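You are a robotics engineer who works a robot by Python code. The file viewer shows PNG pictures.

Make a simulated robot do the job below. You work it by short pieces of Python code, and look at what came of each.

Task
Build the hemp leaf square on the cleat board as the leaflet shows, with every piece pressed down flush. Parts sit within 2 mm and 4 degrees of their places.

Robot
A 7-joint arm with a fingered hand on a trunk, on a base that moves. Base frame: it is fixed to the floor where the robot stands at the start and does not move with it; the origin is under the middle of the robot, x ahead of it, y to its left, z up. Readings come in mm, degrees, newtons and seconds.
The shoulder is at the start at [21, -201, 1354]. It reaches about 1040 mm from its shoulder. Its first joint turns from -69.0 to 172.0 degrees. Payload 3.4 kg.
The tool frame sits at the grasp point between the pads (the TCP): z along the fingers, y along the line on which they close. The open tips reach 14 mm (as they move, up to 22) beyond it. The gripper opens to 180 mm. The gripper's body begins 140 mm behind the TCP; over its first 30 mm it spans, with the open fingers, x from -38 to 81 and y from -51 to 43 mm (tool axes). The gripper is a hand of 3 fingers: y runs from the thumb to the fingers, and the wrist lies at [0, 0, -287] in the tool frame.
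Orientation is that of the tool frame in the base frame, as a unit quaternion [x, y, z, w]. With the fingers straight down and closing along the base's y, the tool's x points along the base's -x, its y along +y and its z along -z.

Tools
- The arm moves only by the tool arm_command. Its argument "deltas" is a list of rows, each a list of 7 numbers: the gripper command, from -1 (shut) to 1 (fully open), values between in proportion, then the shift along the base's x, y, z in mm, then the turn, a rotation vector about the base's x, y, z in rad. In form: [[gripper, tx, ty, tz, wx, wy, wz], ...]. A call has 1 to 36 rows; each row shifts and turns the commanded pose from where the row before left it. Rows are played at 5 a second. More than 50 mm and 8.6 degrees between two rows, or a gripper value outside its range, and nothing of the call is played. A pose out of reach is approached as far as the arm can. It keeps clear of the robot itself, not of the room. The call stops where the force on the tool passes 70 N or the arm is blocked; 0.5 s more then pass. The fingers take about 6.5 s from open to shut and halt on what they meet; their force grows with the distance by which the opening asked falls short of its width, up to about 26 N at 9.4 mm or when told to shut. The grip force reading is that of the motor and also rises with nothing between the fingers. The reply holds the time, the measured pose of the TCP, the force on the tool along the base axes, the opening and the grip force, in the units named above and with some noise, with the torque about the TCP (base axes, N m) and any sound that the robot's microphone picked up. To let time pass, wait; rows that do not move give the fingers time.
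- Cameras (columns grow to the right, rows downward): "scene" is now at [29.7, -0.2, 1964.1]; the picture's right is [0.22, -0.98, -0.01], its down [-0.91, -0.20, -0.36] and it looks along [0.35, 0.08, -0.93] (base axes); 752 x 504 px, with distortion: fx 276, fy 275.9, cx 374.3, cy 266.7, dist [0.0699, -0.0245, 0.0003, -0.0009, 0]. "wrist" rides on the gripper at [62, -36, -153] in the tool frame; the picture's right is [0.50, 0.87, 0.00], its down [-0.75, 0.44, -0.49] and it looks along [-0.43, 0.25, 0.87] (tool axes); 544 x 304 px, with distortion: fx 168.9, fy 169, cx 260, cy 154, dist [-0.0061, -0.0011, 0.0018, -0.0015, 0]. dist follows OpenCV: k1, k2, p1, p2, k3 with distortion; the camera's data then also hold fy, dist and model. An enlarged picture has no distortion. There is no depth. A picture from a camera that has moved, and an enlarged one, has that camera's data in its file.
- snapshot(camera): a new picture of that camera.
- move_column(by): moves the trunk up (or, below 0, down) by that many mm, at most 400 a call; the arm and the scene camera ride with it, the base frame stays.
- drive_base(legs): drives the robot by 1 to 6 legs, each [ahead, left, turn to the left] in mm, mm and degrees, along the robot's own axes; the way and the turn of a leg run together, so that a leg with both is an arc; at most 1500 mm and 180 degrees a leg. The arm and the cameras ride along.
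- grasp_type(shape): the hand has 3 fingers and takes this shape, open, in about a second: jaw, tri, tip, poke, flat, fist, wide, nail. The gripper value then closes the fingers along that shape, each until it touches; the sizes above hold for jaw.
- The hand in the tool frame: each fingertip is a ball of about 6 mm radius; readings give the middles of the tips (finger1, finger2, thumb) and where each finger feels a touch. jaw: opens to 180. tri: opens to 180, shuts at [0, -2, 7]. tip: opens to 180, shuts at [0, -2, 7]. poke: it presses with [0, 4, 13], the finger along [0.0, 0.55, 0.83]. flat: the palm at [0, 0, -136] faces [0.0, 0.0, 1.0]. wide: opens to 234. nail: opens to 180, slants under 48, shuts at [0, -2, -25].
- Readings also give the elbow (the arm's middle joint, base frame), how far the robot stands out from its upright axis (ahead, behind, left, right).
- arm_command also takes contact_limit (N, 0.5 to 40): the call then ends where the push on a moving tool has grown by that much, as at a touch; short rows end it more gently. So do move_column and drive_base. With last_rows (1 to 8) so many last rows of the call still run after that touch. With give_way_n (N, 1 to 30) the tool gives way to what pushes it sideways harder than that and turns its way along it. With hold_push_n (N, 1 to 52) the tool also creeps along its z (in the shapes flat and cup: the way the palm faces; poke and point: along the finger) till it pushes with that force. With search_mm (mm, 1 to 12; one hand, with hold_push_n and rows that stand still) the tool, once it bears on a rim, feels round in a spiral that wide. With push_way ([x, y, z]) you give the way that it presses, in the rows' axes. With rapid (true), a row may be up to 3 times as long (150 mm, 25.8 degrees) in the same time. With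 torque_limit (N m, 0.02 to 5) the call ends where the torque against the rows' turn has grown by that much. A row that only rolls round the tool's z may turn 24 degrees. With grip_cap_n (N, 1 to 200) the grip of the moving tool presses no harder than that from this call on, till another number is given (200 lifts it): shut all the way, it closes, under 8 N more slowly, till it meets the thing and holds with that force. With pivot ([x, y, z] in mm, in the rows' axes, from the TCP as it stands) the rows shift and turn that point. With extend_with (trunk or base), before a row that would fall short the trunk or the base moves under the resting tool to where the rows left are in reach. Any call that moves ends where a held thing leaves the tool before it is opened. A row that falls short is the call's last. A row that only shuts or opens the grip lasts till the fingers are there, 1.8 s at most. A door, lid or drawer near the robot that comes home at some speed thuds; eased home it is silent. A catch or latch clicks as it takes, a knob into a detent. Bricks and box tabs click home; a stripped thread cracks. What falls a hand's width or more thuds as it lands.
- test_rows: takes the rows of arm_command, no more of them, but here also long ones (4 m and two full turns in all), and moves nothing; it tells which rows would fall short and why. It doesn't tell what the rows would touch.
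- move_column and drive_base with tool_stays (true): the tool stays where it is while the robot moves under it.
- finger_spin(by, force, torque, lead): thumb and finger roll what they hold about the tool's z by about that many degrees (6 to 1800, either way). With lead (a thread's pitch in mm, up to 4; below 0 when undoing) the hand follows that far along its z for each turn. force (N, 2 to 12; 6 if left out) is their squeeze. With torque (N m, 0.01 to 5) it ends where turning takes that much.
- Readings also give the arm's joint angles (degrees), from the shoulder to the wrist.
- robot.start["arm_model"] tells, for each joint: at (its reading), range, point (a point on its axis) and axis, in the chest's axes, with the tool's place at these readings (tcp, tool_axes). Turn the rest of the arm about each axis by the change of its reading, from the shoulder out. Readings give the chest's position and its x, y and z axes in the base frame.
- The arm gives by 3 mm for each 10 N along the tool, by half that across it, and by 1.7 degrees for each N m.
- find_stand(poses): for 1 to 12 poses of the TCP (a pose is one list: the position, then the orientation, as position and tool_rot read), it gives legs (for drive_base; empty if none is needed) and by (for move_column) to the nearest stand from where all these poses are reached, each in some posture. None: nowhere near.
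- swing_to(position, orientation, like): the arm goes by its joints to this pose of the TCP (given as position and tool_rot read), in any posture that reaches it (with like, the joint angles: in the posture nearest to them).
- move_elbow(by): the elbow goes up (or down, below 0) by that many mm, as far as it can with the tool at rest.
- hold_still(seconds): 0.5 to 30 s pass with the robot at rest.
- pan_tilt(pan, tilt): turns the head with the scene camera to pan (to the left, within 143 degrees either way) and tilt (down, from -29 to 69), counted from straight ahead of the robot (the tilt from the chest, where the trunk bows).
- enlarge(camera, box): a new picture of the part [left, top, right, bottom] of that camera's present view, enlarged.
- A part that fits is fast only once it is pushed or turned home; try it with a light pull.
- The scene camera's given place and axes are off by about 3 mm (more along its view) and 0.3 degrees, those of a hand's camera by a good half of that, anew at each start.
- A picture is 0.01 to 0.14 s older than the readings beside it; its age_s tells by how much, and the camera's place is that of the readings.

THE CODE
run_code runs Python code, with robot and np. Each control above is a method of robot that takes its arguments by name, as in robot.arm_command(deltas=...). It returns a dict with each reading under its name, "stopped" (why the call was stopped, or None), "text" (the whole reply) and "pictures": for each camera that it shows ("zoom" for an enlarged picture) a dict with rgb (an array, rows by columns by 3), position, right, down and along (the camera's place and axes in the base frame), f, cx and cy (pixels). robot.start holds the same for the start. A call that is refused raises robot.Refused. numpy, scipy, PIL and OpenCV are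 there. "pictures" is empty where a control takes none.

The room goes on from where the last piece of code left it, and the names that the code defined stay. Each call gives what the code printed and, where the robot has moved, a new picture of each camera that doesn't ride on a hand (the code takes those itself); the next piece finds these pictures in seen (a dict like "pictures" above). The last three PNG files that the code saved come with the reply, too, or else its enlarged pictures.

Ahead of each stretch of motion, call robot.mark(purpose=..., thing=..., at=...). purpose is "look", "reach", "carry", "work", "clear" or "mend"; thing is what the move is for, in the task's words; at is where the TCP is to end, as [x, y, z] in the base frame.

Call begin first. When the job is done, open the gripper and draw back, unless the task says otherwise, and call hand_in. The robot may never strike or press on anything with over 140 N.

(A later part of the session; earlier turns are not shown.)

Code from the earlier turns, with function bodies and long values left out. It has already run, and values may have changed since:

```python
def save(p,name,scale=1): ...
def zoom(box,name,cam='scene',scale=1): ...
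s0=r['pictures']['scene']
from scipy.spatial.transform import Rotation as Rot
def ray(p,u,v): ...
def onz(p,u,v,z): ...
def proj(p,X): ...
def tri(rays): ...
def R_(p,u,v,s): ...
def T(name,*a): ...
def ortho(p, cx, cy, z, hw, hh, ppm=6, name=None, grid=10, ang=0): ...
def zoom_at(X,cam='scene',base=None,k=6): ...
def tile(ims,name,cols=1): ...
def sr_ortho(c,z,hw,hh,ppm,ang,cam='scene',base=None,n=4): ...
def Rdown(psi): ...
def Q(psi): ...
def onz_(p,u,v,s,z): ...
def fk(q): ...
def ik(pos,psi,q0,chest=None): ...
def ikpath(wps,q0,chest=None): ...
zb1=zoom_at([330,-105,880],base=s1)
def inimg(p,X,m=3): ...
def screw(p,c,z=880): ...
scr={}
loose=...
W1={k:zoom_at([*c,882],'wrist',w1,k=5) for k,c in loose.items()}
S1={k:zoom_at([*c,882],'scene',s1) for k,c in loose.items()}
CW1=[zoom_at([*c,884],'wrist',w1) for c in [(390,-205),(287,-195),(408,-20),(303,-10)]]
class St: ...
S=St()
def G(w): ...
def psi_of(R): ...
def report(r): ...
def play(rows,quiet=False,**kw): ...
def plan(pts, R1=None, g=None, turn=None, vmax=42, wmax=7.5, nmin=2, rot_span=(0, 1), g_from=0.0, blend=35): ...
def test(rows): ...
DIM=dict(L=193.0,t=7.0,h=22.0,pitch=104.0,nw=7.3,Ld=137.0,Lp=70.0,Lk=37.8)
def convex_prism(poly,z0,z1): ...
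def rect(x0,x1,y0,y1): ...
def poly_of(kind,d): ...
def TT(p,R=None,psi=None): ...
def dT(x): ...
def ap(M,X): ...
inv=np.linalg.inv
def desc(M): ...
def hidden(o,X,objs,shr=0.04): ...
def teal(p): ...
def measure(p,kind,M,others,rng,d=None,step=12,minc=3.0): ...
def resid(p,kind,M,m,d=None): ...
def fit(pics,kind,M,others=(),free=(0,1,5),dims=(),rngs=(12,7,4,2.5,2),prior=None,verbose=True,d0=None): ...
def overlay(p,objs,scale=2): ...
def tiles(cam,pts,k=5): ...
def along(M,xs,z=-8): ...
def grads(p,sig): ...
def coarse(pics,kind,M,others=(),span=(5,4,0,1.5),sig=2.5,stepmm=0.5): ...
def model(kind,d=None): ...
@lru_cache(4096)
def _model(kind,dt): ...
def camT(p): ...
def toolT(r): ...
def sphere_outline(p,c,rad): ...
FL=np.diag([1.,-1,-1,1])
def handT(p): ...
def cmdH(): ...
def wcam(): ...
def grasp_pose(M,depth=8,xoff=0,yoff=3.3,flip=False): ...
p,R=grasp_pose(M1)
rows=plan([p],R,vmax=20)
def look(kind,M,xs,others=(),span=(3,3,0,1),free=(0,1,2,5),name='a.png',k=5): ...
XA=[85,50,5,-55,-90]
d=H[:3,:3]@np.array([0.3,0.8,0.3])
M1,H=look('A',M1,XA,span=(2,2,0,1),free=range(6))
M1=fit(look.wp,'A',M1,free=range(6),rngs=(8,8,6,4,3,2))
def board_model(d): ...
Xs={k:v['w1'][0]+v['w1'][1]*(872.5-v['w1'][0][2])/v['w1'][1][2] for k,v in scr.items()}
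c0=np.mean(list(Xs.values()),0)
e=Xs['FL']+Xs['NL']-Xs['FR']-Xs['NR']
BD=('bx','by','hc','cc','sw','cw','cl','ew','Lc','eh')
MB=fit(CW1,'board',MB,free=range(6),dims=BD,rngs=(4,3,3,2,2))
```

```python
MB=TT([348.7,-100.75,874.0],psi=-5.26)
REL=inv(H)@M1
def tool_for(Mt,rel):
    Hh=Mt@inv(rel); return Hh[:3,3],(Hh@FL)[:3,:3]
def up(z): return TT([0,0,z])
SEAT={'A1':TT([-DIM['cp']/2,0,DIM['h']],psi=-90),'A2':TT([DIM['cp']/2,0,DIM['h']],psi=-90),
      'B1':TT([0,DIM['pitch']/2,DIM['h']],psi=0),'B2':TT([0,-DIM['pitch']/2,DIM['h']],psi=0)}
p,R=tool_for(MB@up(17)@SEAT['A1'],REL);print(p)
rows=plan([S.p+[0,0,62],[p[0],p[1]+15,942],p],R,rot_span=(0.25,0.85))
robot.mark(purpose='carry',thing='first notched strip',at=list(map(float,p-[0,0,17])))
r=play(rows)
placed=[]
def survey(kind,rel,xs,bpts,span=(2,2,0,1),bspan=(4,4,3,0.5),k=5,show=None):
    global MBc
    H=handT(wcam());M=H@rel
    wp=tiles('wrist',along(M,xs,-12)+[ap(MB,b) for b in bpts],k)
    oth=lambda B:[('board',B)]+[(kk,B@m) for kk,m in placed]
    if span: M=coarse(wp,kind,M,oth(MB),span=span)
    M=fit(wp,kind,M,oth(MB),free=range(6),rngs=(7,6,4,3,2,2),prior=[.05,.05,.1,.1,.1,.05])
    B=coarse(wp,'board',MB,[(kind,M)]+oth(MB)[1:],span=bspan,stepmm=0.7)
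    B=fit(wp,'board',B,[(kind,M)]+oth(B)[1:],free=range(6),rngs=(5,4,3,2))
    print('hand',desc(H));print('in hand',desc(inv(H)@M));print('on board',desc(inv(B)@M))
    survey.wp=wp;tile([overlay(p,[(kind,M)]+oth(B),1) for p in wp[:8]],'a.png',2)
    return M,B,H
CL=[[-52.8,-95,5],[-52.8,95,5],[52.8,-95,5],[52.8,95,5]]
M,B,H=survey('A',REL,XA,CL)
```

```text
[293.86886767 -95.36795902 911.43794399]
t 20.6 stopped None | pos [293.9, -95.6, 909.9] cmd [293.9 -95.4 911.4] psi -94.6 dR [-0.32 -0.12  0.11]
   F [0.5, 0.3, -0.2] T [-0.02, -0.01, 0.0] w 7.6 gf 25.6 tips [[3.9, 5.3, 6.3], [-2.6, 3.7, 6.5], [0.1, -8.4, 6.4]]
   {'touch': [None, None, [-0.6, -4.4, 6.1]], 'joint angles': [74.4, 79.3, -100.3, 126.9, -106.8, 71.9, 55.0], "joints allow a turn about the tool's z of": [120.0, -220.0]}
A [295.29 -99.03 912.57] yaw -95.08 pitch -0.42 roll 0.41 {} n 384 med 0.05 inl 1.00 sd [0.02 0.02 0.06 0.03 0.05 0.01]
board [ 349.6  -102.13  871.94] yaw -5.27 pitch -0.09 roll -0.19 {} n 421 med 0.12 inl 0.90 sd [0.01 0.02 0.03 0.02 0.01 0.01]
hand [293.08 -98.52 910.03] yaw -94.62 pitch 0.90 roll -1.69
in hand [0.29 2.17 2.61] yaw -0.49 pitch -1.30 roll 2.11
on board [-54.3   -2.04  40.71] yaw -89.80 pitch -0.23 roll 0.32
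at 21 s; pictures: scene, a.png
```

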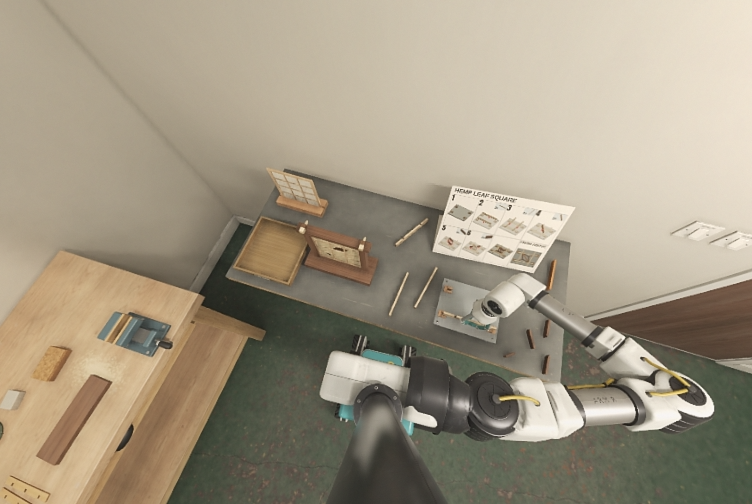

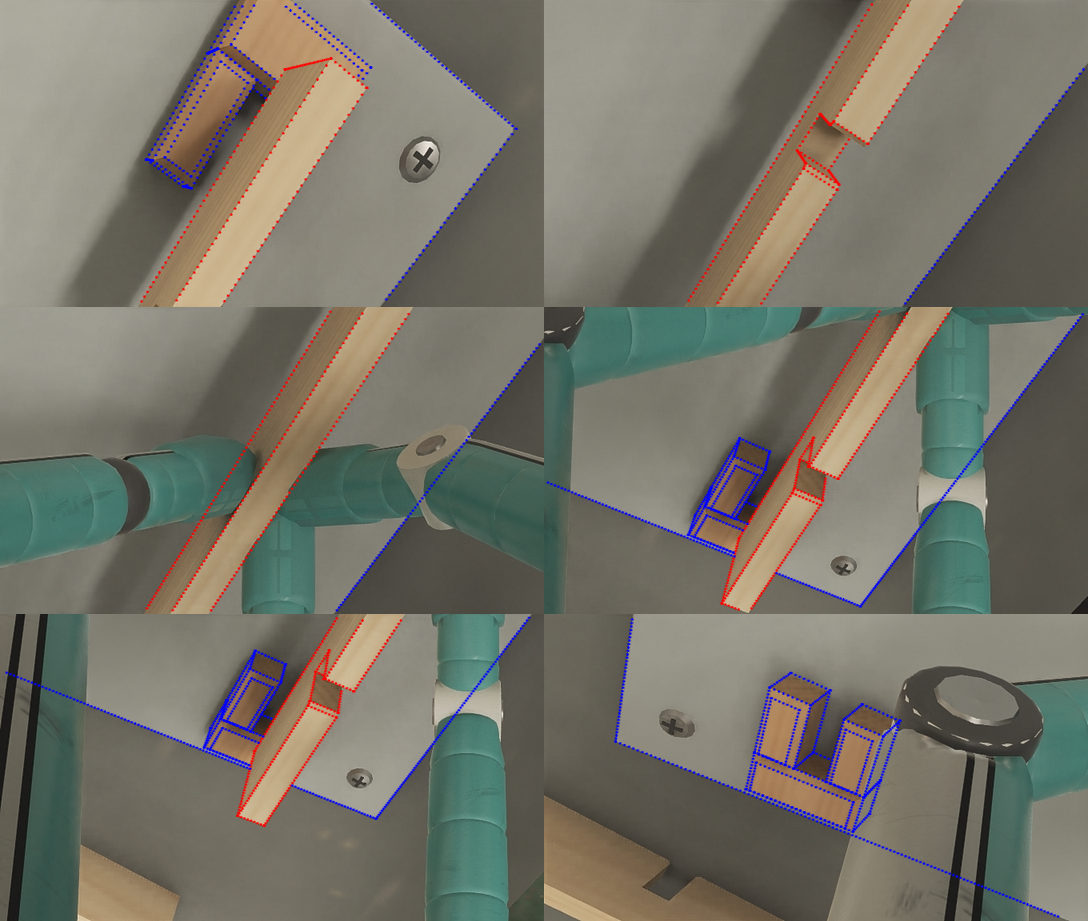

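```python
wpA=survey.wp
B=fit(wpA,'board',B,[('A',M)],free=range(6),dims=BD,rngs=(3,2,2));DIM.update(fit.d)
print('on board',desc(inv(B)@M))
MB=TT(B[:3,3],psi=psi_of(B))
def aim(M,B,H,seat,dz):
    # commanded pose that brings the held piece to its seat plus dz
    Hn=B@up(dz)@seat@inv(inv(H)@M)
    return S.p+Hn[:3,3]-H[:3,3], Hn[:3,:3]@H[:3,:3].T@S.R
p,R=aim(M,B,H,SEAT['A1'],11.5);print(p-S.p)
r=play(plan([p],R))
REL=inv(H)@M
M,B,H=survey('A',REL,XA,CL,span=None)
```

```text
board [ 349.61 -102.13  871.86] yaw -5.28 pitch -0.10 roll -0.22 {'bx': np.float64(198.57), 'by': np.float64(238.32), 'hc': np.float64(9.75), 'cc': np.float64(1.51), 'sw': np.float64(7.48), 'cw': np.float64(8.97), 'cl': np.float64(19.85), 'ew': np.float64(12.07), 'Lc': np.float64(195.52), 'eh': np.float64(12.73)} n 372 med 0.05 inl 0.98 sd [0.02 0.03 0.18 0.04 0.01 0.01 0.15 0.2  0.11 0.02 0.04 0.05 0.06 0.06
 0.1  0.03]
on board [-54.3   -2.07  40.8 ] yaw -89.80 pitch -0.19 roll 0.31
[ 1.7062447   1.91229095 -6.292342  ]
t 21.4 stopped None | pos [296.5, -91.8, 905.0] cmd [295.6 -93.5 905.1] psi -94.6 dR [ 0.05 -0.03  0.31]
   F [-0.7, -0.9, -0.4] T [0.04, -0.03, -0.04] w 7.6 gf 26.0 tips [[3.9, 5.3, 6.3], [-2.6, 3.7, 6.5], [0.1, -8.4, 6.4]]
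   {'touch': [None, None, [0.1, -6.1, 6.5]], 'joint angles': [73.7, 78.5, -100.5, 126.0, -106.8, 70.9, 55.0], "joints allow a turn about the tool's z of": [110.0, -220.0]}
A [297.47 -93.34 907.85] yaw -95.14 pitch 0.16 roll 0.08 {} n 382 med 0.05 inl 1.00 sd [0.02 0.02 0.05 0.03 0.05 0.01]
board [ 349.63 -100.15  873.31] yaw -5.37 pitch -0.03 roll -0.11 {} n 449 med 0.08 inl 0.94 sd [0.01 0.02 0.02 0.02 0.01 0.01]
hand [295.25 -92.8  905.31] yaw -94.69 pitch 1.48 roll -2.01
in hand [0.29 2.17 2.63] yaw -0.49 pitch -1.30 roll 2.10
on board [-52.56   1.84  34.58] yaw -89.77 pitch 0.27 roll 0.05
at 21 s; pictures: scene, a.png
```

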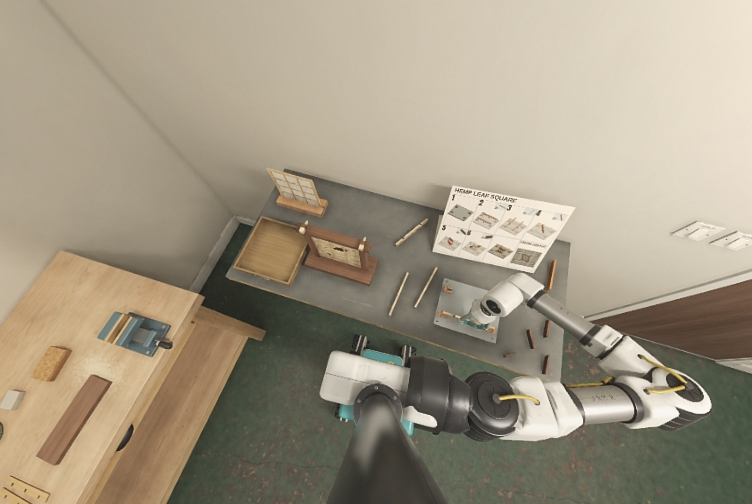

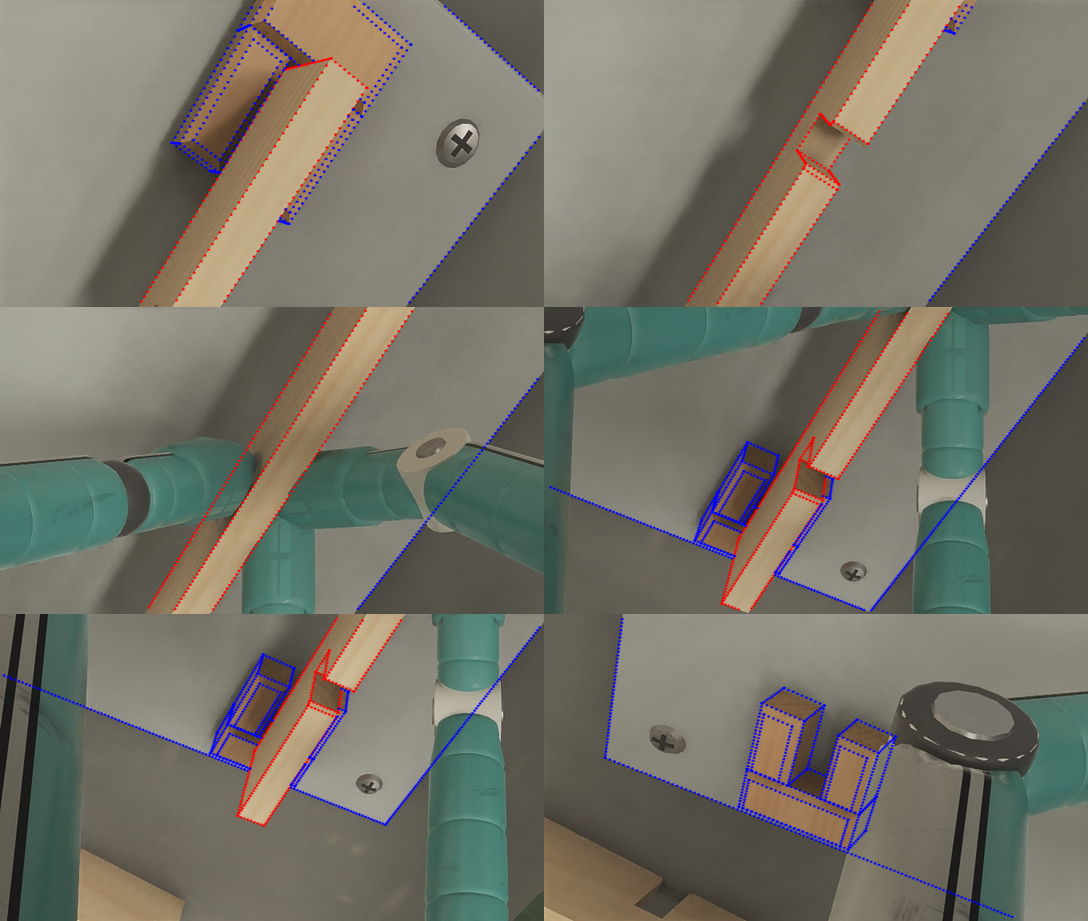

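```python
import re
def tips_at(rows):
    r=robot.test_rows(deltas=rows); k=[k for k in r if k.startswith('fingertips at')]
    return np.array(r[k[0]])
def cmd_est(n=8):
    acc=[]
    for i in range(n):
        d=(i+.5)/n; acc.append(tips_at([[S.g,d,d,d,0,0,0]])-d)
    t=np.mean(acc,0); return (t-np.array(S.r['fingertips'])@S.R.T).mean(0)
print(cmd_est().round(2),S.p.round(2),'hand on fixed board',desc(MB@inv(B)@H))
```

```text
[296.2  -92.93 905.27] [295.58 -93.46 905.15] hand on fixed board [295.22 -94.92 903.9 ] yaw -94.61 pitch 1.59 roll -2.03
at 21 s; pictures: scene
```

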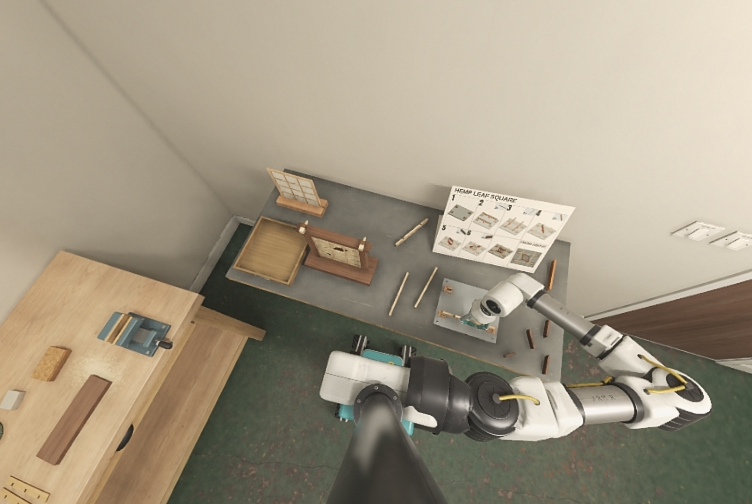

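```python
p,R=aim(M,B,H,SEAT['A1'],10.0);print(p-S.p)
r=play(plan([p],R))
M,B,H=survey('A',REL,XA,CL,span=None)
print(cmd_est().round(2),S.p.round(2),'hand on fixed board',desc(MB@inv(B)@H),'cmd',desc(cmdH()))
```

```text
[-0.39087843 -1.81280022 -1.57342988]
t 22.2 stopped None | pos [295.4, -94.8, 902.1] cmd [295.2 -95.3 903.6] psi -95.0 dR [-0.02 -0.25  0.14]
   F [0.3, -0.2, -0.7] T [0.01, 0.02, -0.01] w 7.6 gf 25.4 tips [[3.9, 5.3, 6.3], [-2.6, 3.7, 6.5], [0.1, -8.4, 6.4]]
   {'touch': [None, None, [0.6, -6.7, 6.4]], 'joint angles': [73.5, 78.6, -100.5, 126.2, -107.3, 71.0, 55.6], "joints allow a turn about the tool's z of": [110.0, -220.0]}
A [296.36 -96.35 905.82] yaw -95.53 pitch -0.22 roll 0.21 {} n 383 med 0.04 inl 1.00 sd [0.02 0.02 0.06 0.03 0.05 0.01]
board [ 349.53 -100.97  872.58] yaw -5.23 pitch -0.03 roll -0.16 {} n 429 med 0.08 inl 0.95 sd [0.01 0.02 0.02 0.02 0.01 0.01]
hand [294.14 -95.82 903.28] yaw -95.07 pitch 1.08 roll -1.89
in hand [0.29 2.17 2.62] yaw -0.50 pitch -1.29 roll 2.11
on board [-53.36  -0.35  33.26] yaw -90.29 pitch -0.06 roll 0.19
[295.8  -94.73 903.73] [295.18 -95.27 903.57] hand on fixed board [294.23 -97.03 902.58] yaw -95.12 pitch 1.25 roll -1.91 cmd [295.18 -95.27 903.57] yaw -95.19 pitch 1.06 roll -2.08
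at 22 s; pictures: scene, a.png
```

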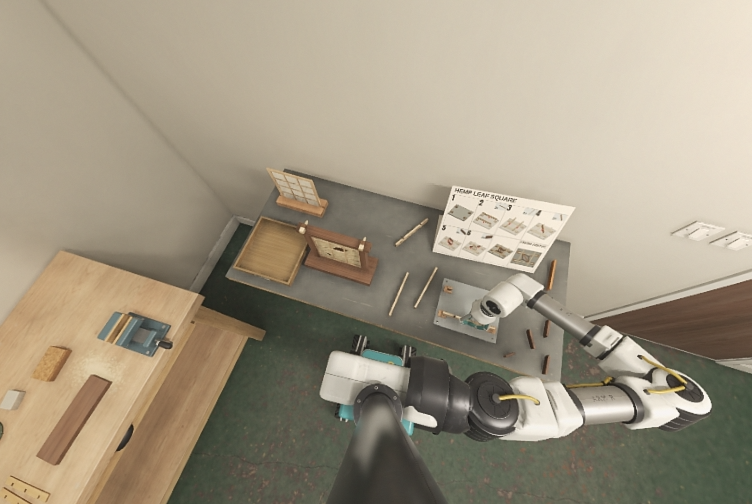

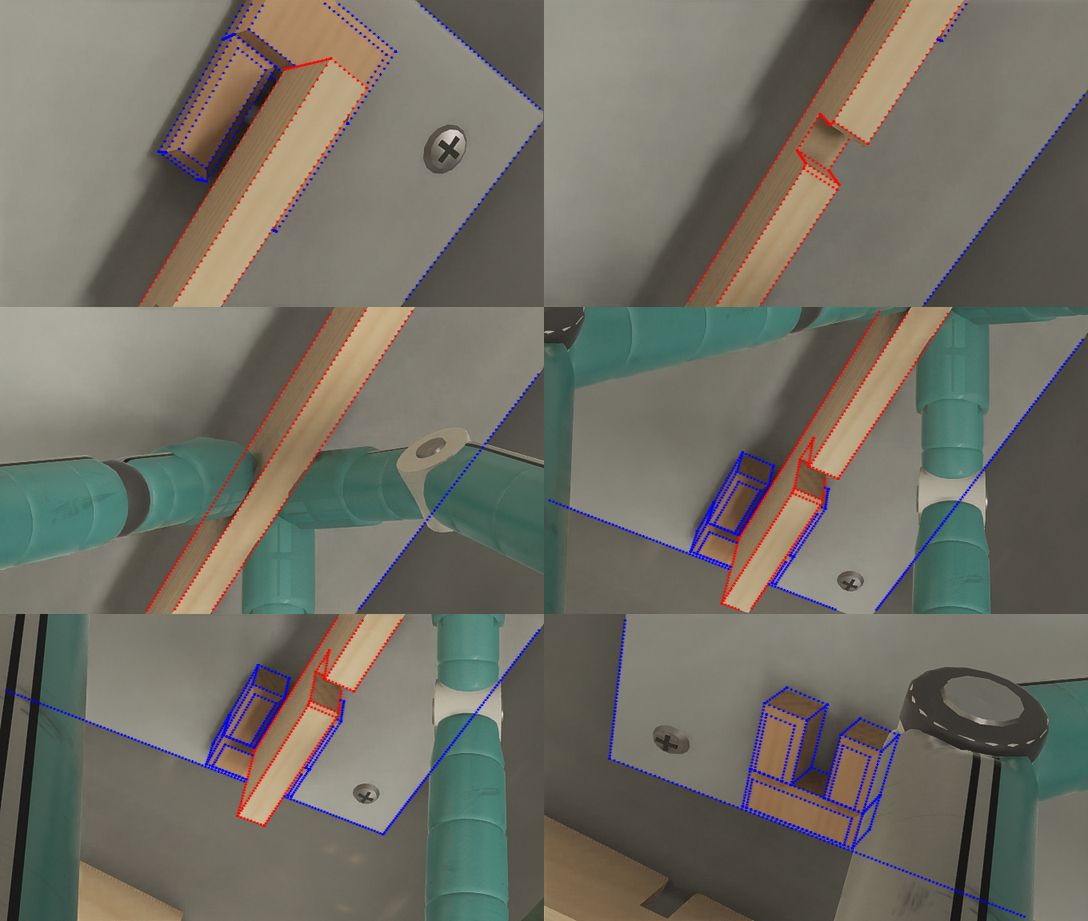

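```python
S.p=cmd_est()
def resync():
    S.p=cmd_est(); print('resync',S.p.round(2))
p,R=aim(M,B,H,SEAT['A1'],7.0)
d=p-S.p; d[:2]*=0.7; wv=Rot.from_matrix(R@S.R.T).as_rotvec()*0.6
robot.mark(purpose='work',thing='press first notched strip into the cleats',at=list(map(float,p-[0,0,7])))
r=play([[-1,*d,*wv]]+[[-1,0,0,-2,0,0,0]]*3+[[-1,0,0,-1.3,0,0,0]]*3,contact_limit=12)
if r['stopped']: resync()
M,B,H=survey('A',REL,XA,CL,span=(1,1,1,1))
```

```text
t 24.1 stopped None | pos [296.6, -95.2, 892.0] cmd [296.2 -94.5 890.6] psi -95.0 dR [-0.13  0.05 -0.03]
   F [-0.5, -0.8, 6.4] T [0.0, 0.03, -0.01] w 8.0 gf 25.8 tips [[4.1, 5.5, 5.3], [-2.5, 5.3, 5.9], [0.6, -9.2, 4.7]]
   {'touch': [None, None, [0.0, -5.5, 4.8]], 'joint angles': [72.5, 77.7, -100.8, 124.8, -107.7, 70.2, 55.4], "joints allow a turn about the tool's z of": [120.0, -220.0]}
A [295.98 -96.12 897.26] yaw -95.41 pitch -0.08 roll -0.06 {} n 374 med 0.05 inl 1.00 sd [0.02 0.02 0.05 0.03 0.04 0.01]
board [ 348.59 -100.68  873.28] yaw -5.30 pitch 0.04 roll -0.14 {} n 441 med 0.10 inl 0.95 sd [0.01 0.02 0.02 0.02 0.01 0.01]
hand [294.22 -95.49 893.84] yaw -95.11 pitch 1.00 roll -2.36
in hand [0.42 1.67 3.5 ] yaw -0.34 pitch -1.07 roll 2.31
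on board [-52.83  -0.39  23.94] yaw -90.11 pitch 0.06 roll -0.02
at 24 s; pictures: scene, a.png
```

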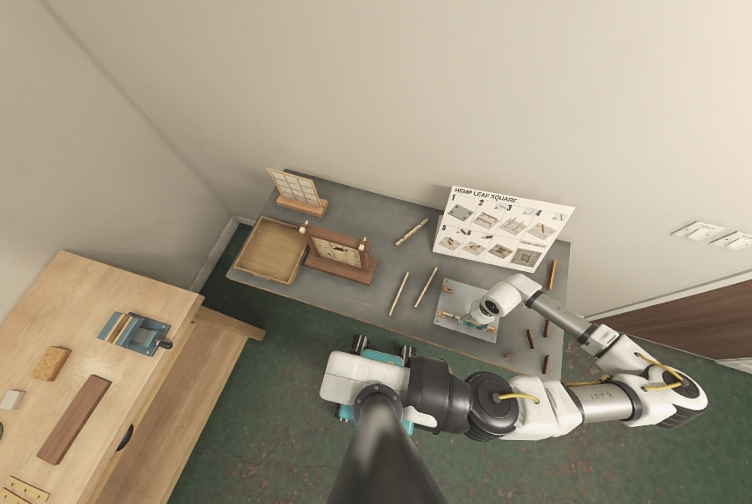

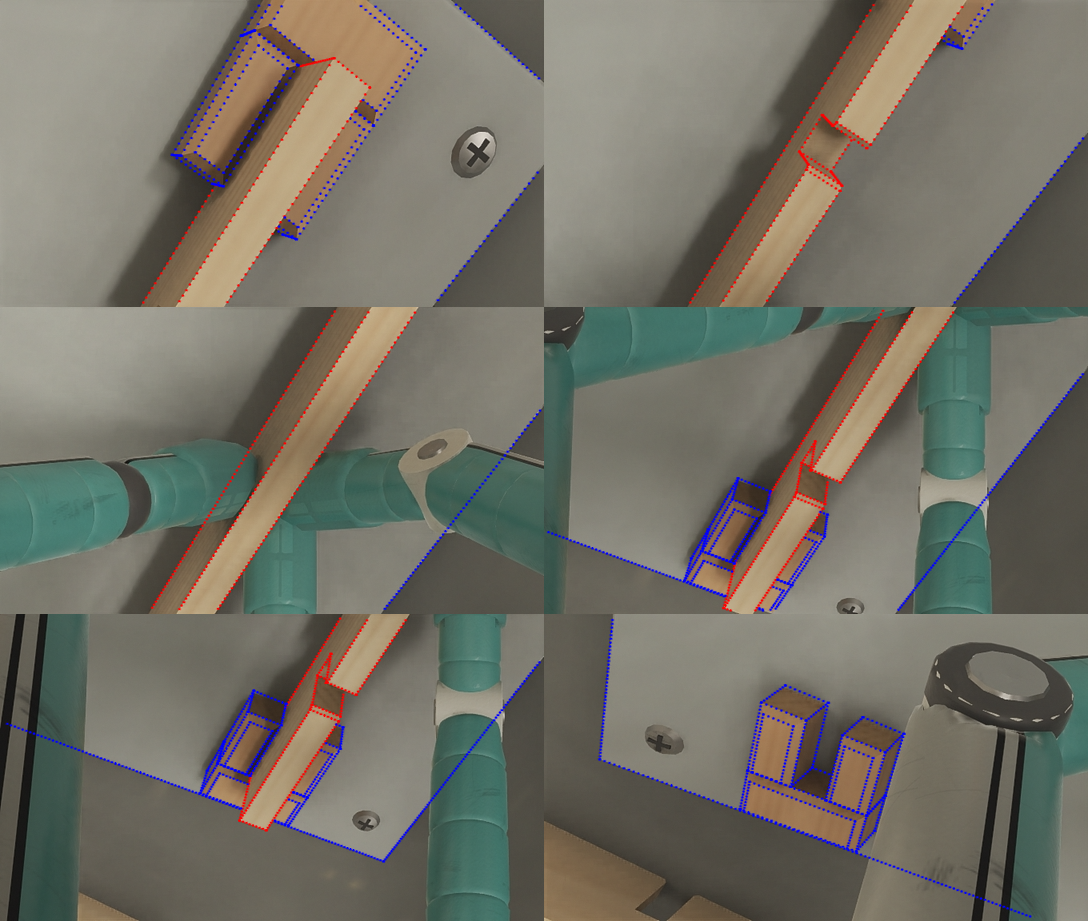

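```python
fit(survey.wp,'A',M,[('board',B)],free=range(6),dims=('pitch','t','nw','h','ch'),rngs=(3,2,2))
r=play([[-1,0,0,-1.3,0,0,0]]*3,contact_limit=10)
if r['stopped']: resync()
M,B,H=survey('A',inv(H)@M,XA,CL,span=(1,1,1,1))
sp=tiles('scene',[[300,-100,880]],6);save(sp[0],'b.png',1.5)
```

```text
A [296.   -96.1  897.32] yaw -95.40 pitch -0.11 roll -0.33 {'pitch': np.float64(105.61), 't': np.float64(7.03), 'nw': np.float64(7.16), 'h': np.float64(23.52), 'ch': np.float64(0.81)} n 352 med 0.04 inl 1.00 sd [0.04 0.02 0.06 0.17 0.07 0.02 0.08 0.01 0.07 0.32 0.05]
t 25.0 stopped None | pos [297.1, -93.7, 891.6] cmd [296.2 -94.5 886.7] psi -95.0 dR [-0.05 -0.03 -0.03]
   F [-1.0, -0.7, 12.8] T [0.01, 0.0, -0.03] w 8.3 gf 26.3 tips [[3.2, 5.3, 4.7], [-2.5, 5.3, 5.9], [-0.5, -8.0, 4.8]]
   {'touch': [None, None, [-0.1, -5.6, 5.4]], 'joint angles': [72.4, 77.6, -100.8, 124.6, -107.8, 70.0, 55.3], "joints allow a turn about the tool's z of": [120.0, -230.0]}
A [295.71 -95.52 897.2 ] yaw -95.31 pitch -0.05 roll 0.15 {} n 383 med 0.04 inl 0.97 sd [0.02 0.02 0.05 0.03 0.04 0.01]
board [348.4  -99.99 873.3 ] yaw -5.20 pitch -0.05 roll -0.10 {} n 444 med 0.12 inl 0.95 sd [0.01 0.02 0.02 0.02 0.01 0.01]
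hand [294.15 -94.92 893.17] yaw -95.02 pitch 1.07 roll -2.16
in hand [0.39 1.46 4.1 ] yaw -0.33 pitch -1.11 roll 2.32
on board [-52.85  -0.36  23.94] yaw -90.11 pitch 0.05 roll 0.10
at 25 s; pictures: scene, a.png, b.png
```

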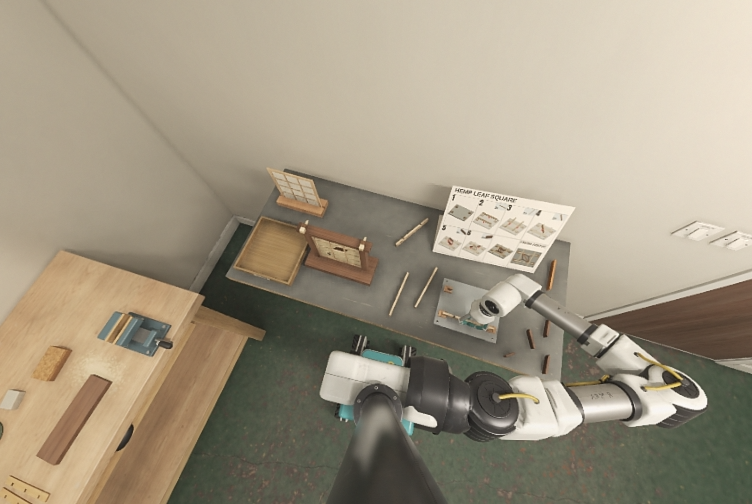

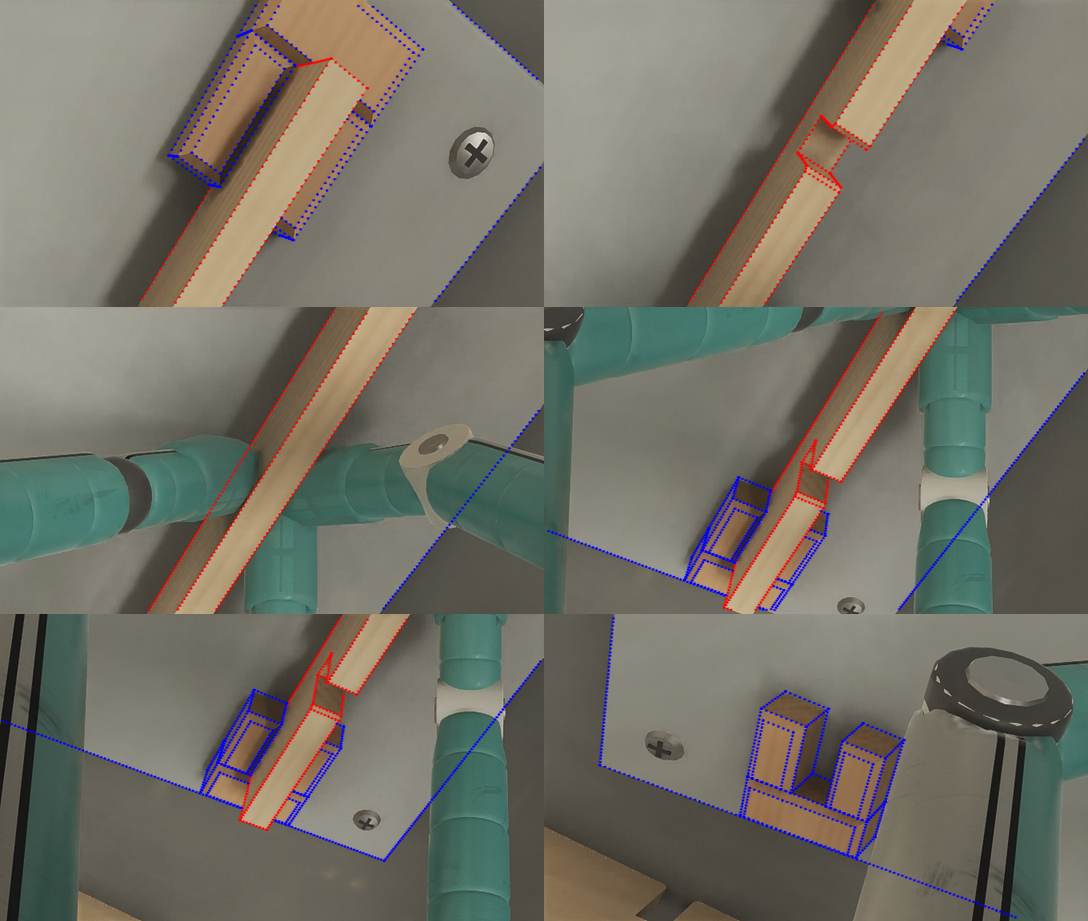

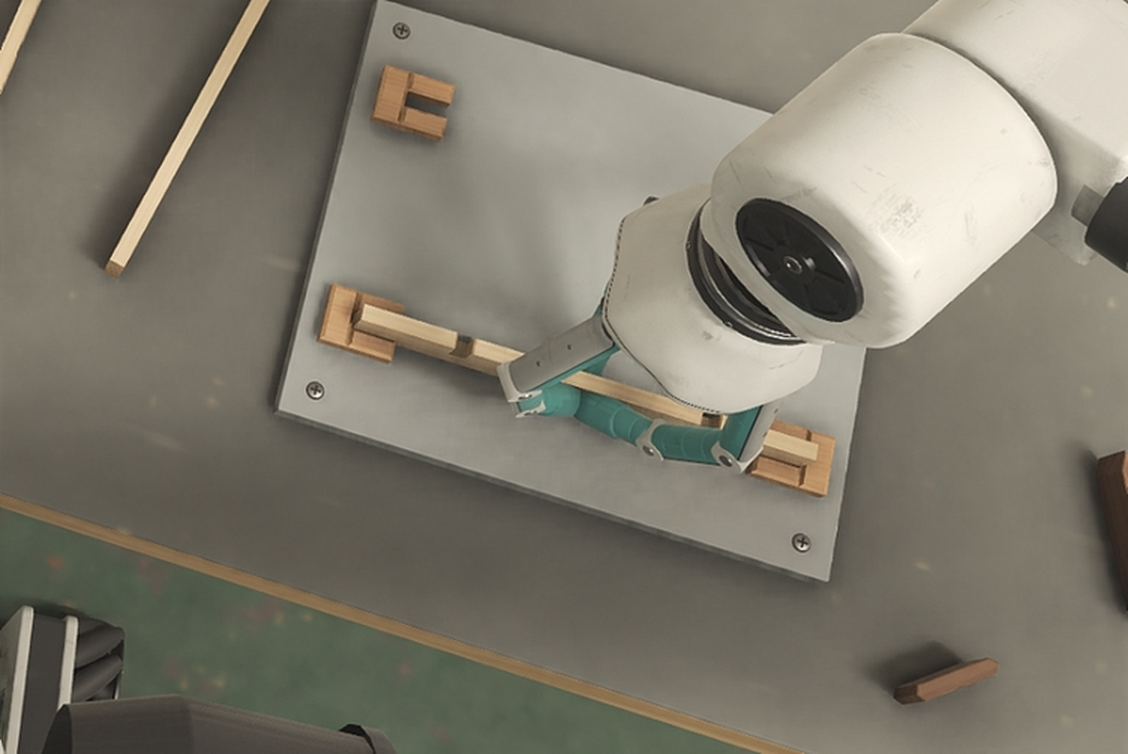

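```python
DIM.update(h=23.6,t=7.03)
for k in SEAT: SEAT[k][2,3]=23.9
placed=[('A',inv(B)@M)]
MB=TT([349.0,-100.7,873.0],psi=-5.27)
Bs=fit([zb1],'board',coarse([zb1],'board',MB@TT([0,-7,0]),span=(8,8,0,0.5),sig=1.2),rngs=(3,2,2));OFF=MB[:3,3]-Bs[:3,3];print(OFF)
KIND=dict(A2='A',B1='B',B2='B',D='D',P1='PL',P2='PL',P3='PR',P4='PR',K1='K',K2='K')
HD=dict(A2=-36.2,B1=-11.6,B2=-18,D=-9,P1=114.5,P2=171,P3=15,P4=-10,K1=-58.5,K2=-96)
LP={}
for k in KIND:
    X=s0['position']+(np.r_[loose[k],892]-s0['position'])*(1964.1-885)/(1964.1-892)+[0,1,0]
    print(k)
    Ms=fit([S1[k]],KIND[k],coarse([S1[k]],KIND[k],TT(X,psi=HD[k]),span=(4,4,0,1),sig=1.2),rngs=(3,2))
    Ms[:3,3]+=OFF;LP[k]=Ms
    try: fit([W1[k]],KIND[k],coarse([W1[k]],KIND[k],Ms,span=(6,6,0,1),sig=1.5),rngs=(3,2),dims=('h',))
    except Exception as e: print(e)
```

```text
board [ 348.5  -107.62  873.  ] yaw -5.32 pitch 0.00 roll 0.00 {} n 184 med 0.26 inl 0.89 sd [0.06 0.05 0.03]
[0.49593499 6.92370781 0.        ]
A2
A [638.27 169.46 885.  ] yaw -36.17 pitch 0.00 roll 0.00 {} n 69 med 0.07 inl 0.99 sd [0.14 0.05 0.05]
A [640.51 179.01 885.  ] yaw -36.18 pitch 0.00 roll 0.00 {'h': np.float64(23.51)} n 62 med 0.08 inl 0.98 sd [0.23 0.1  0.1  0.1 ]
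B1
B [348.64 172.7  885.  ] yaw -11.76 pitch 0.00 roll 0.00 {} n 29 med 0.02 inl 1.00 sd [0.21 0.06 0.06]
B [348.87 181.95 885.  ] yaw -11.72 pitch 0.00 roll 0.00 {'h': np.float64(23.52)} n 29 med 0.08 inl 0.79 sd [0.12 0.13 0.08 0.18]
B2
B [398.61  69.56 885.  ] yaw -18.00 pitch 0.00 roll 0.00 {} n 30 med 0.02 inl 1.00 sd [0.21 0.06 0.05]
B [400.08  78.05 885.  ] yaw -17.94 pitch 0.00 roll 0.00 {'h': np.float64(23.49)} n 81 med 0.07 inl 0.99 sd [0.16 0.05 0.05 0.08]
D
D [ 564.24 -417.85  885.  ] yaw -9.01 pitch 0.00 roll 0.00 {} n 42 med 0.13 inl 0.79 sd [0.35 0.06 0.1 ]
D [ 563.66 -410.09  885.  ] yaw -8.92 pitch 0.00 roll 0.00 {'h': np.float64(22.88)} n 60 med 0.11 inl 0.95 sd [0.35 0.04 0.05 0.51]
P1
PL [ 412.02 -405.75  885.  ] yaw 115.07 pitch 0.00 roll 0.00 {} n 25 med 0.14 inl 1.00 sd [0.44 0.09 0.27]
PL [ 413.15 -399.03  885.  ] yaw 115.01 pitch 0.00 roll 0.00 {'h': np.float64(22.26)} n 42 med 0.11 inl 0.90 sd [0.16 0.05 0.13 0.28]
P2
PL [ 338.45 -399.49  885.  ] yaw 171.41 pitch 0.00 roll 0.00 {} n 18 med 0.09 inl 0.94 sd [0.34 0.14 0.49]
PL [ 339.   -392.39  885.  ] yaw 171.16 pitch 0.00 roll 0.00 {'h': np.float64(25.49)} n 38 med 0.08 inl 0.76 sd [0.19 0.05 0.11 0.44]
P3
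PR [ 284.08 -341.76  885.  ] yaw 15.52 pitch 0.00 roll 0.00 {} n 23 med 0.25 inl 0.91 sd [0.19 0.13 0.31]
PR [ 284.78 -334.83  885.  ] yaw 15.40 pitch 0.00 roll 0.00 {'h': np.float64(26.92)} n 45 med 0.12 inl 0.76 sd [0.12 0.05 0.13 1.01]
P4
PR [ 205.11 -395.2   885.  ] yaw -9.79 pitch 0.00 roll 0.00 {} n 31 med 0.25 inl 0.87 sd [0.27 0.09 0.24]
PR [ 206.63 -388.71  885.  ] yaw -9.77 pitch 0.00 roll 0.00 {'h': np.float64(25.35)} n 43 med 0.07 inl 0.72 sd [0.15 0.04 0.11 0.26]
K1
K [ 208.93 -267.65  885.  ] yaw -58.19 pitch 0.00 roll 0.00 {} n 16 med 0.14 inl 0.88 sd [0.39 0.11 0.69]
K [ 209.59 -260.48  885.  ] yaw -58.63 pitch 0.00 roll 0.00 {'h': np.float64(24.06)} n 18 med 0.16 inl 0.89 sd [0.21 0.11 0.47 3.7 ]
K2
K [ 511.48 -343.61  885.  ] yaw -96.53 pitch 0.00 roll 0.00 {} n 13 med 0.13 inl 0.92 sd [0.61 0.16 1.31]
K [ 512.66 -336.88  885.  ] yaw -96.17 pitch 0.00 roll 0.00 {'h': np.float64(22.3)} n 27 med 0.06 inl 0.89 sd [0.18 0.08 0.43 0.22]
at 25 s; pictures: none, as the robot has not moved
```

```python
DIM.update(h=23.5)
LP['A2']=TT([639.7,178,885],psi=-36.2)
fl=lambda p:[float(x) for x in p]
robot.mark(purpose='clear',thing='first notched strip',at=fl(S.p+[0,0,45]))
r=play([[-1,0,0,5,0,0,0],[G(34),0,0,0,0,0,0]],quiet=True)
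p,R=grasp_pose(LP['A2'],yoff=2.8)
rows=plan([S.p+[0,0,55],[530,150,950],p+[0,0,60],p+[0,0,26]],R,G(36),rot_span=(0.2,0.85))
robot.mark(purpose='reach',thing='second notched strip',at=fl(p))
r=play(rows)
M1,H=look('A',LP['A2'],XA,span=(6,6,0,1))
```

```text
t 31.0 stopped None | pos [636.8, 175.8, 909.3] cmd [638.  175.7 910.5] psi -36.2 dR [ 0.14  0.07 -0.02]
   F [-0.6, -0.1, 0.0] T [0.02, 0.02, 0.03] w 35.1 gf 0.1 tips [[20.7, 12.0, 7.0], [-21.4, 12.3, 6.4], [-0.5, -23.6, 7.0]]
   {'joint angles': [79.0, 15.1, -94.4, 54.9, -94.9, 77.7, -13.1], "joints allow a turn about the tool's z of": [180.0, -150.0]}
A [642.8  178.64 885.65] yaw -36.13 pitch 0.00 roll 0.00 {} n 379 med 0.06 inl 0.99 sd [0.02 0.01 0.07 0.01]
hand [637.41 174.85 911.52] yaw -36.21 pitch 0.30 roll 0.02
rel [  2.24   6.23 -25.86] yaw 0.07 pitch -0.30 roll -0.02
at 31 s; pictures: scene, a.png
```

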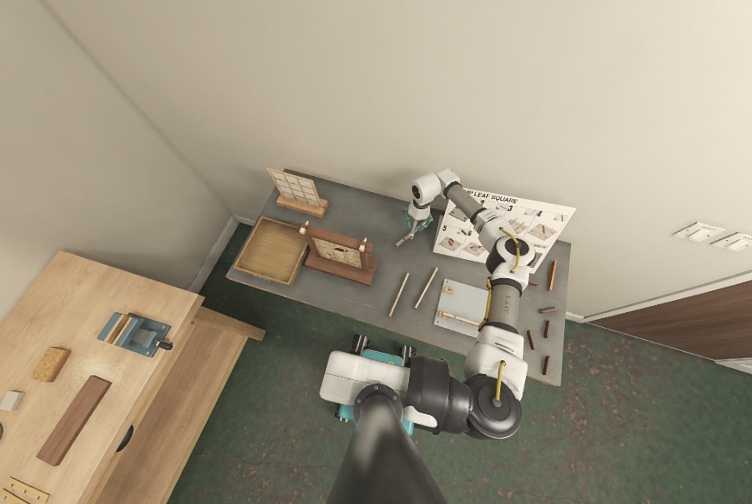

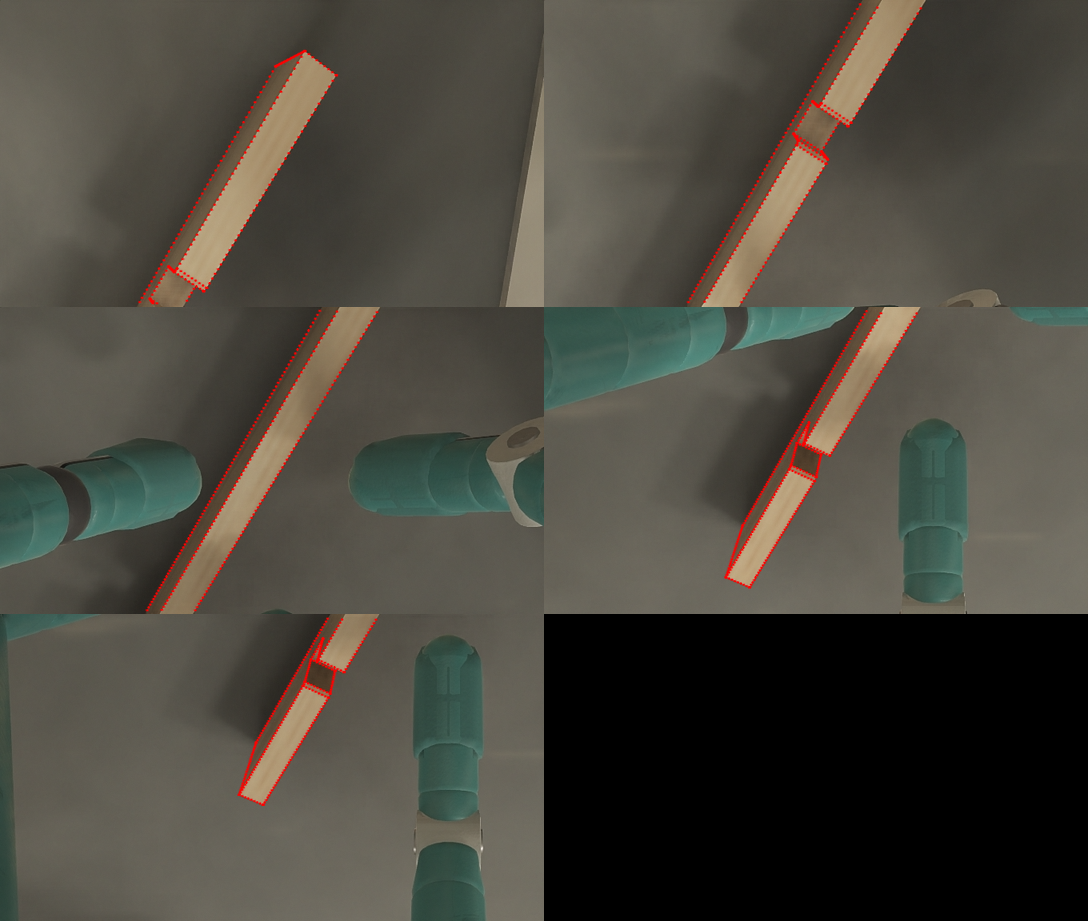

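```python
def descend(M1,H,g=30,**kw):
    p,R=grasp_pose(M1,**kw); p=S.p+p-H[:3,3]
    R=Rdown(psi_of(S.R)+((psi_of(R)-psi_of(H)+180)%360-180))
    h=S.p[2]-p[2]
    return play(plan([p+[0,0,h*0.65],p],R,G(g),vmax=14,blend=6,rot_span=(0,0.7)),quiet=True)
r=descend(M1,H,depth=7,yoff=2.8)
M1,H=look('A',M1,XA,name=None)
rel=inv(H)@M1
if abs(rel[1,3]-2.8)<1.3 and abs(rel[0,3])<3 and sum(len(m) for p,m in fit.ms)>300:
    r=play([[-1,0,0,0,0,0,0]],grip_cap_n=12)
    M1,H=look('A',M1,XA,span=(2,2,0,1),free=range(6))
```

```text
A [642.44 177.82 885.02] yaw -36.08 pitch 0.00 roll 0.00 {} n 398 med 0.07 inl 0.99 sd [0.02 0.01 0.04 0.  ]
hand [640.05 175.95 885.66] yaw -36.15 pitch 0.29 roll 0.10
rel [ 0.83  2.92 -0.64] yaw 0.07 pitch -0.29 roll -0.10
t 34.0 stopped None | pos [640.8, 175.7, 883.8] cmd [641.8 177.3 885.1] psi -36.2 dR [ 0.14  0.07 -0.09]
   F [1.0, 0.0, -0.4] T [0.01, 0.0, -0.02] w 8.1 gf 12.1 tips [[3.2, 3.5, 5.9], [-3.7, 3.9, 7.1], [0.3, -10.1, 6.0]]
   {'mean force': [-0.18, -0.08, -0.13], 'touch': [None, [-2.0, 2.8, 6.9], [0.6, -7.0, 6.3]], 'joint angles': [77.0, 13.6, -94.8, 51.5, -95.4, 75.8, -14.6], "joints allow a turn about the tool's z of": [190.0, -150.0]}
A [642.72 178.69 885.86] yaw -36.63 pitch -0.08 roll -1.08 {} n 368 med 0.07 inl 0.98 sd [0.04 0.03 0.12 0.03 0.12 0.02]
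hand [640.16 175.83 885.51] yaw -36.18 pitch 0.27 roll 0.14
rel [0.37 3.82 0.35] yaw -0.44 pitch -0.35 roll -1.22
at 34 s; pictures: scene, a.png
```

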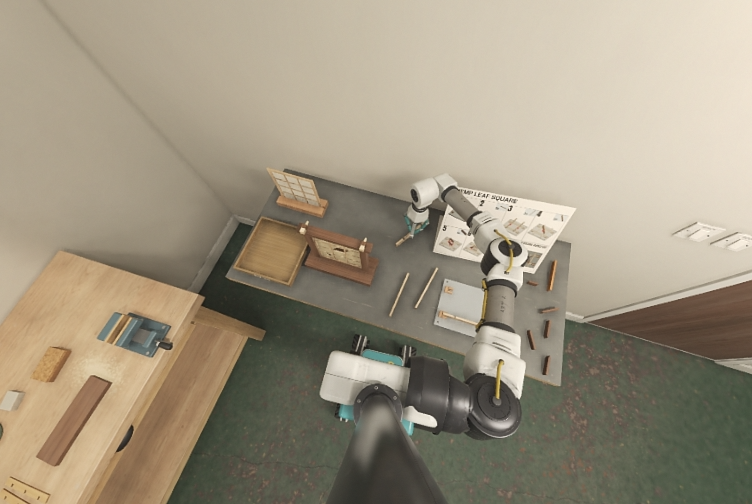

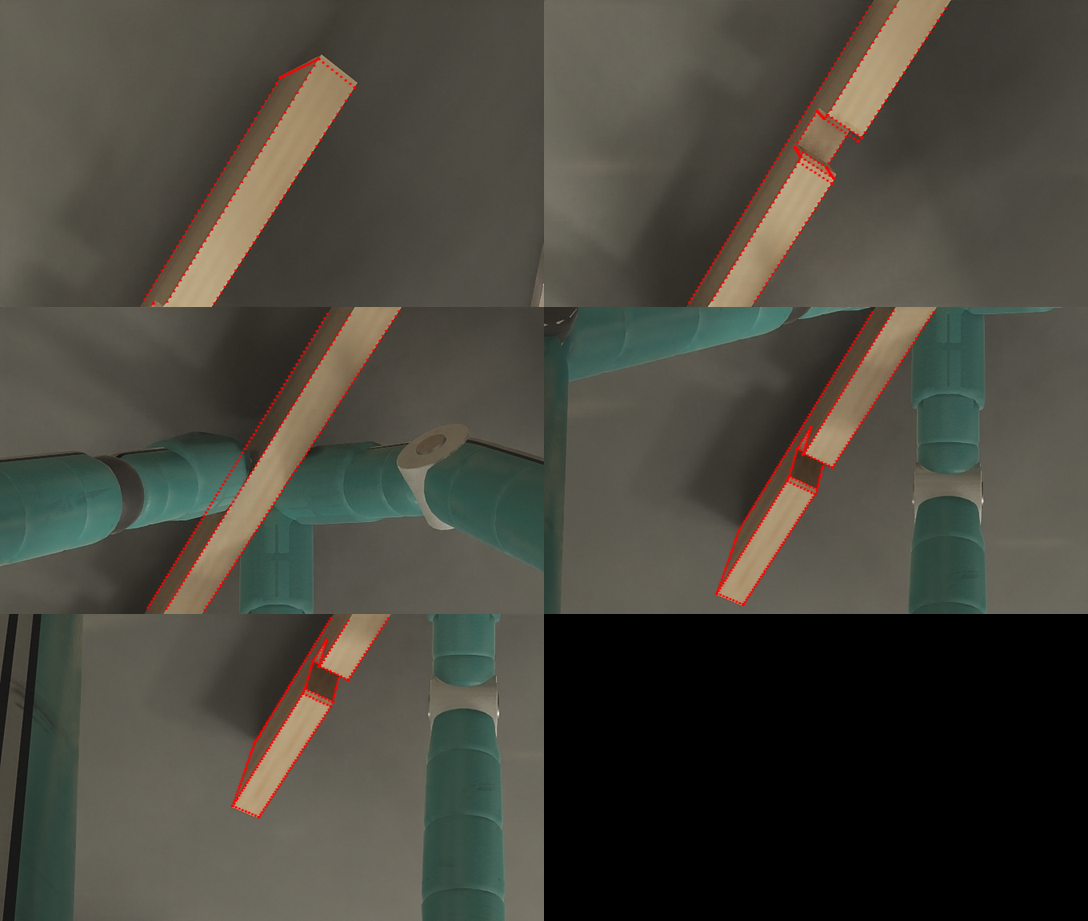

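```python
M1=fit(look.wp,'A',M1,free=range(6),rngs=(8,8,6,4,3,2));REL=inv(H)@M1;print('rel',desc(REL))
BIAS=np.array([1.8,0.8,0.3])
p,R=tool_for(MB@up(14)@SEAT['A2'],REL);p+=BIAS
rows=plan([S.p+[0,0,55],[440,170,942],[p[0],p[1]+8,940],p],R,rot_span=(0.42,0.9),blend=70)
robot.mark(purpose='carry',thing='second notched strip',at=fl(p-[0,0,14]))
r=play(rows);print(len(rows))
M,B,H=survey('A',REL,XA,CL)
def err(B,H): 
    Hf=MB@inv(B)@H; print('actual-cmd',(Hf[:3,3]-S.p).round(2),np.degrees(Rot.from_matrix(Hf[:3,:3]@cmdH()[:3,:3].T).as_rotvec()).round(2))
err(B,H)
```

```text
A [643.39 178.28 886.23] yaw -36.73 pitch 0.43 roll -1.11 {} n 374 med 0.05 inl 0.99 sd [0.02 0.01 0.05 0.03 0.04 0.01]
rel [1.15 3.88 0.72] yaw -0.54 pitch 0.16 roll -1.24
t 39.9 stopped None | pos [399.5, -103.9, 908.2] cmd [ 399.6 -103.3  910.4] psi -94.6 dR [-0.01  0.18  0.11]
   F [0.2, 0.4, -0.6] T [0.03, 0.0, -0.01] w 8.0 gf 12.4 tips [[3.2, 3.5, 5.9], [-4.0, 2.9, 7.1], [0.3, -10.1, 6.0]]
   {'touch': [None, [-2.1, 0.8, 6.9], [0.2, -6.8, 5.7]], 'joint angles': [78.6, 70.2, -100.1, 112.6, -103.6, 71.8, 49.6], "joints allow a turn about the tool's z of": [120.0, -220.0]}
26
A [ 400.89 -107.28  911.49] yaw -95.47 pitch -0.18 roll 0.31 {} n 382 med 0.06 inl 1.00 sd [0.02 0.01 0.05 0.03 0.05 0.01]
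board [ 349.4  -101.94  873.05] yaw -5.43 pitch -0.08 roll -0.18 {} n 469 med 0.17 inl 0.90 sd [0.01 0.02 0.02 0.02 0.01 0.01]
hand [ 397.1  -105.85  910.7 ] yaw -94.72 pitch -0.30 roll 1.11
in hand [1.12 3.91 0.7 ] yaw -0.76 pitch 0.10 roll -0.81
on board [51.82 -0.57 38.37] yaw -90.05 pitch -0.01 roll 0.23
actual-cmd [-2.84 -1.32  0.2 ] [0.07 0.2  0.17]
at 40 s; pictures: scene, a.png
```

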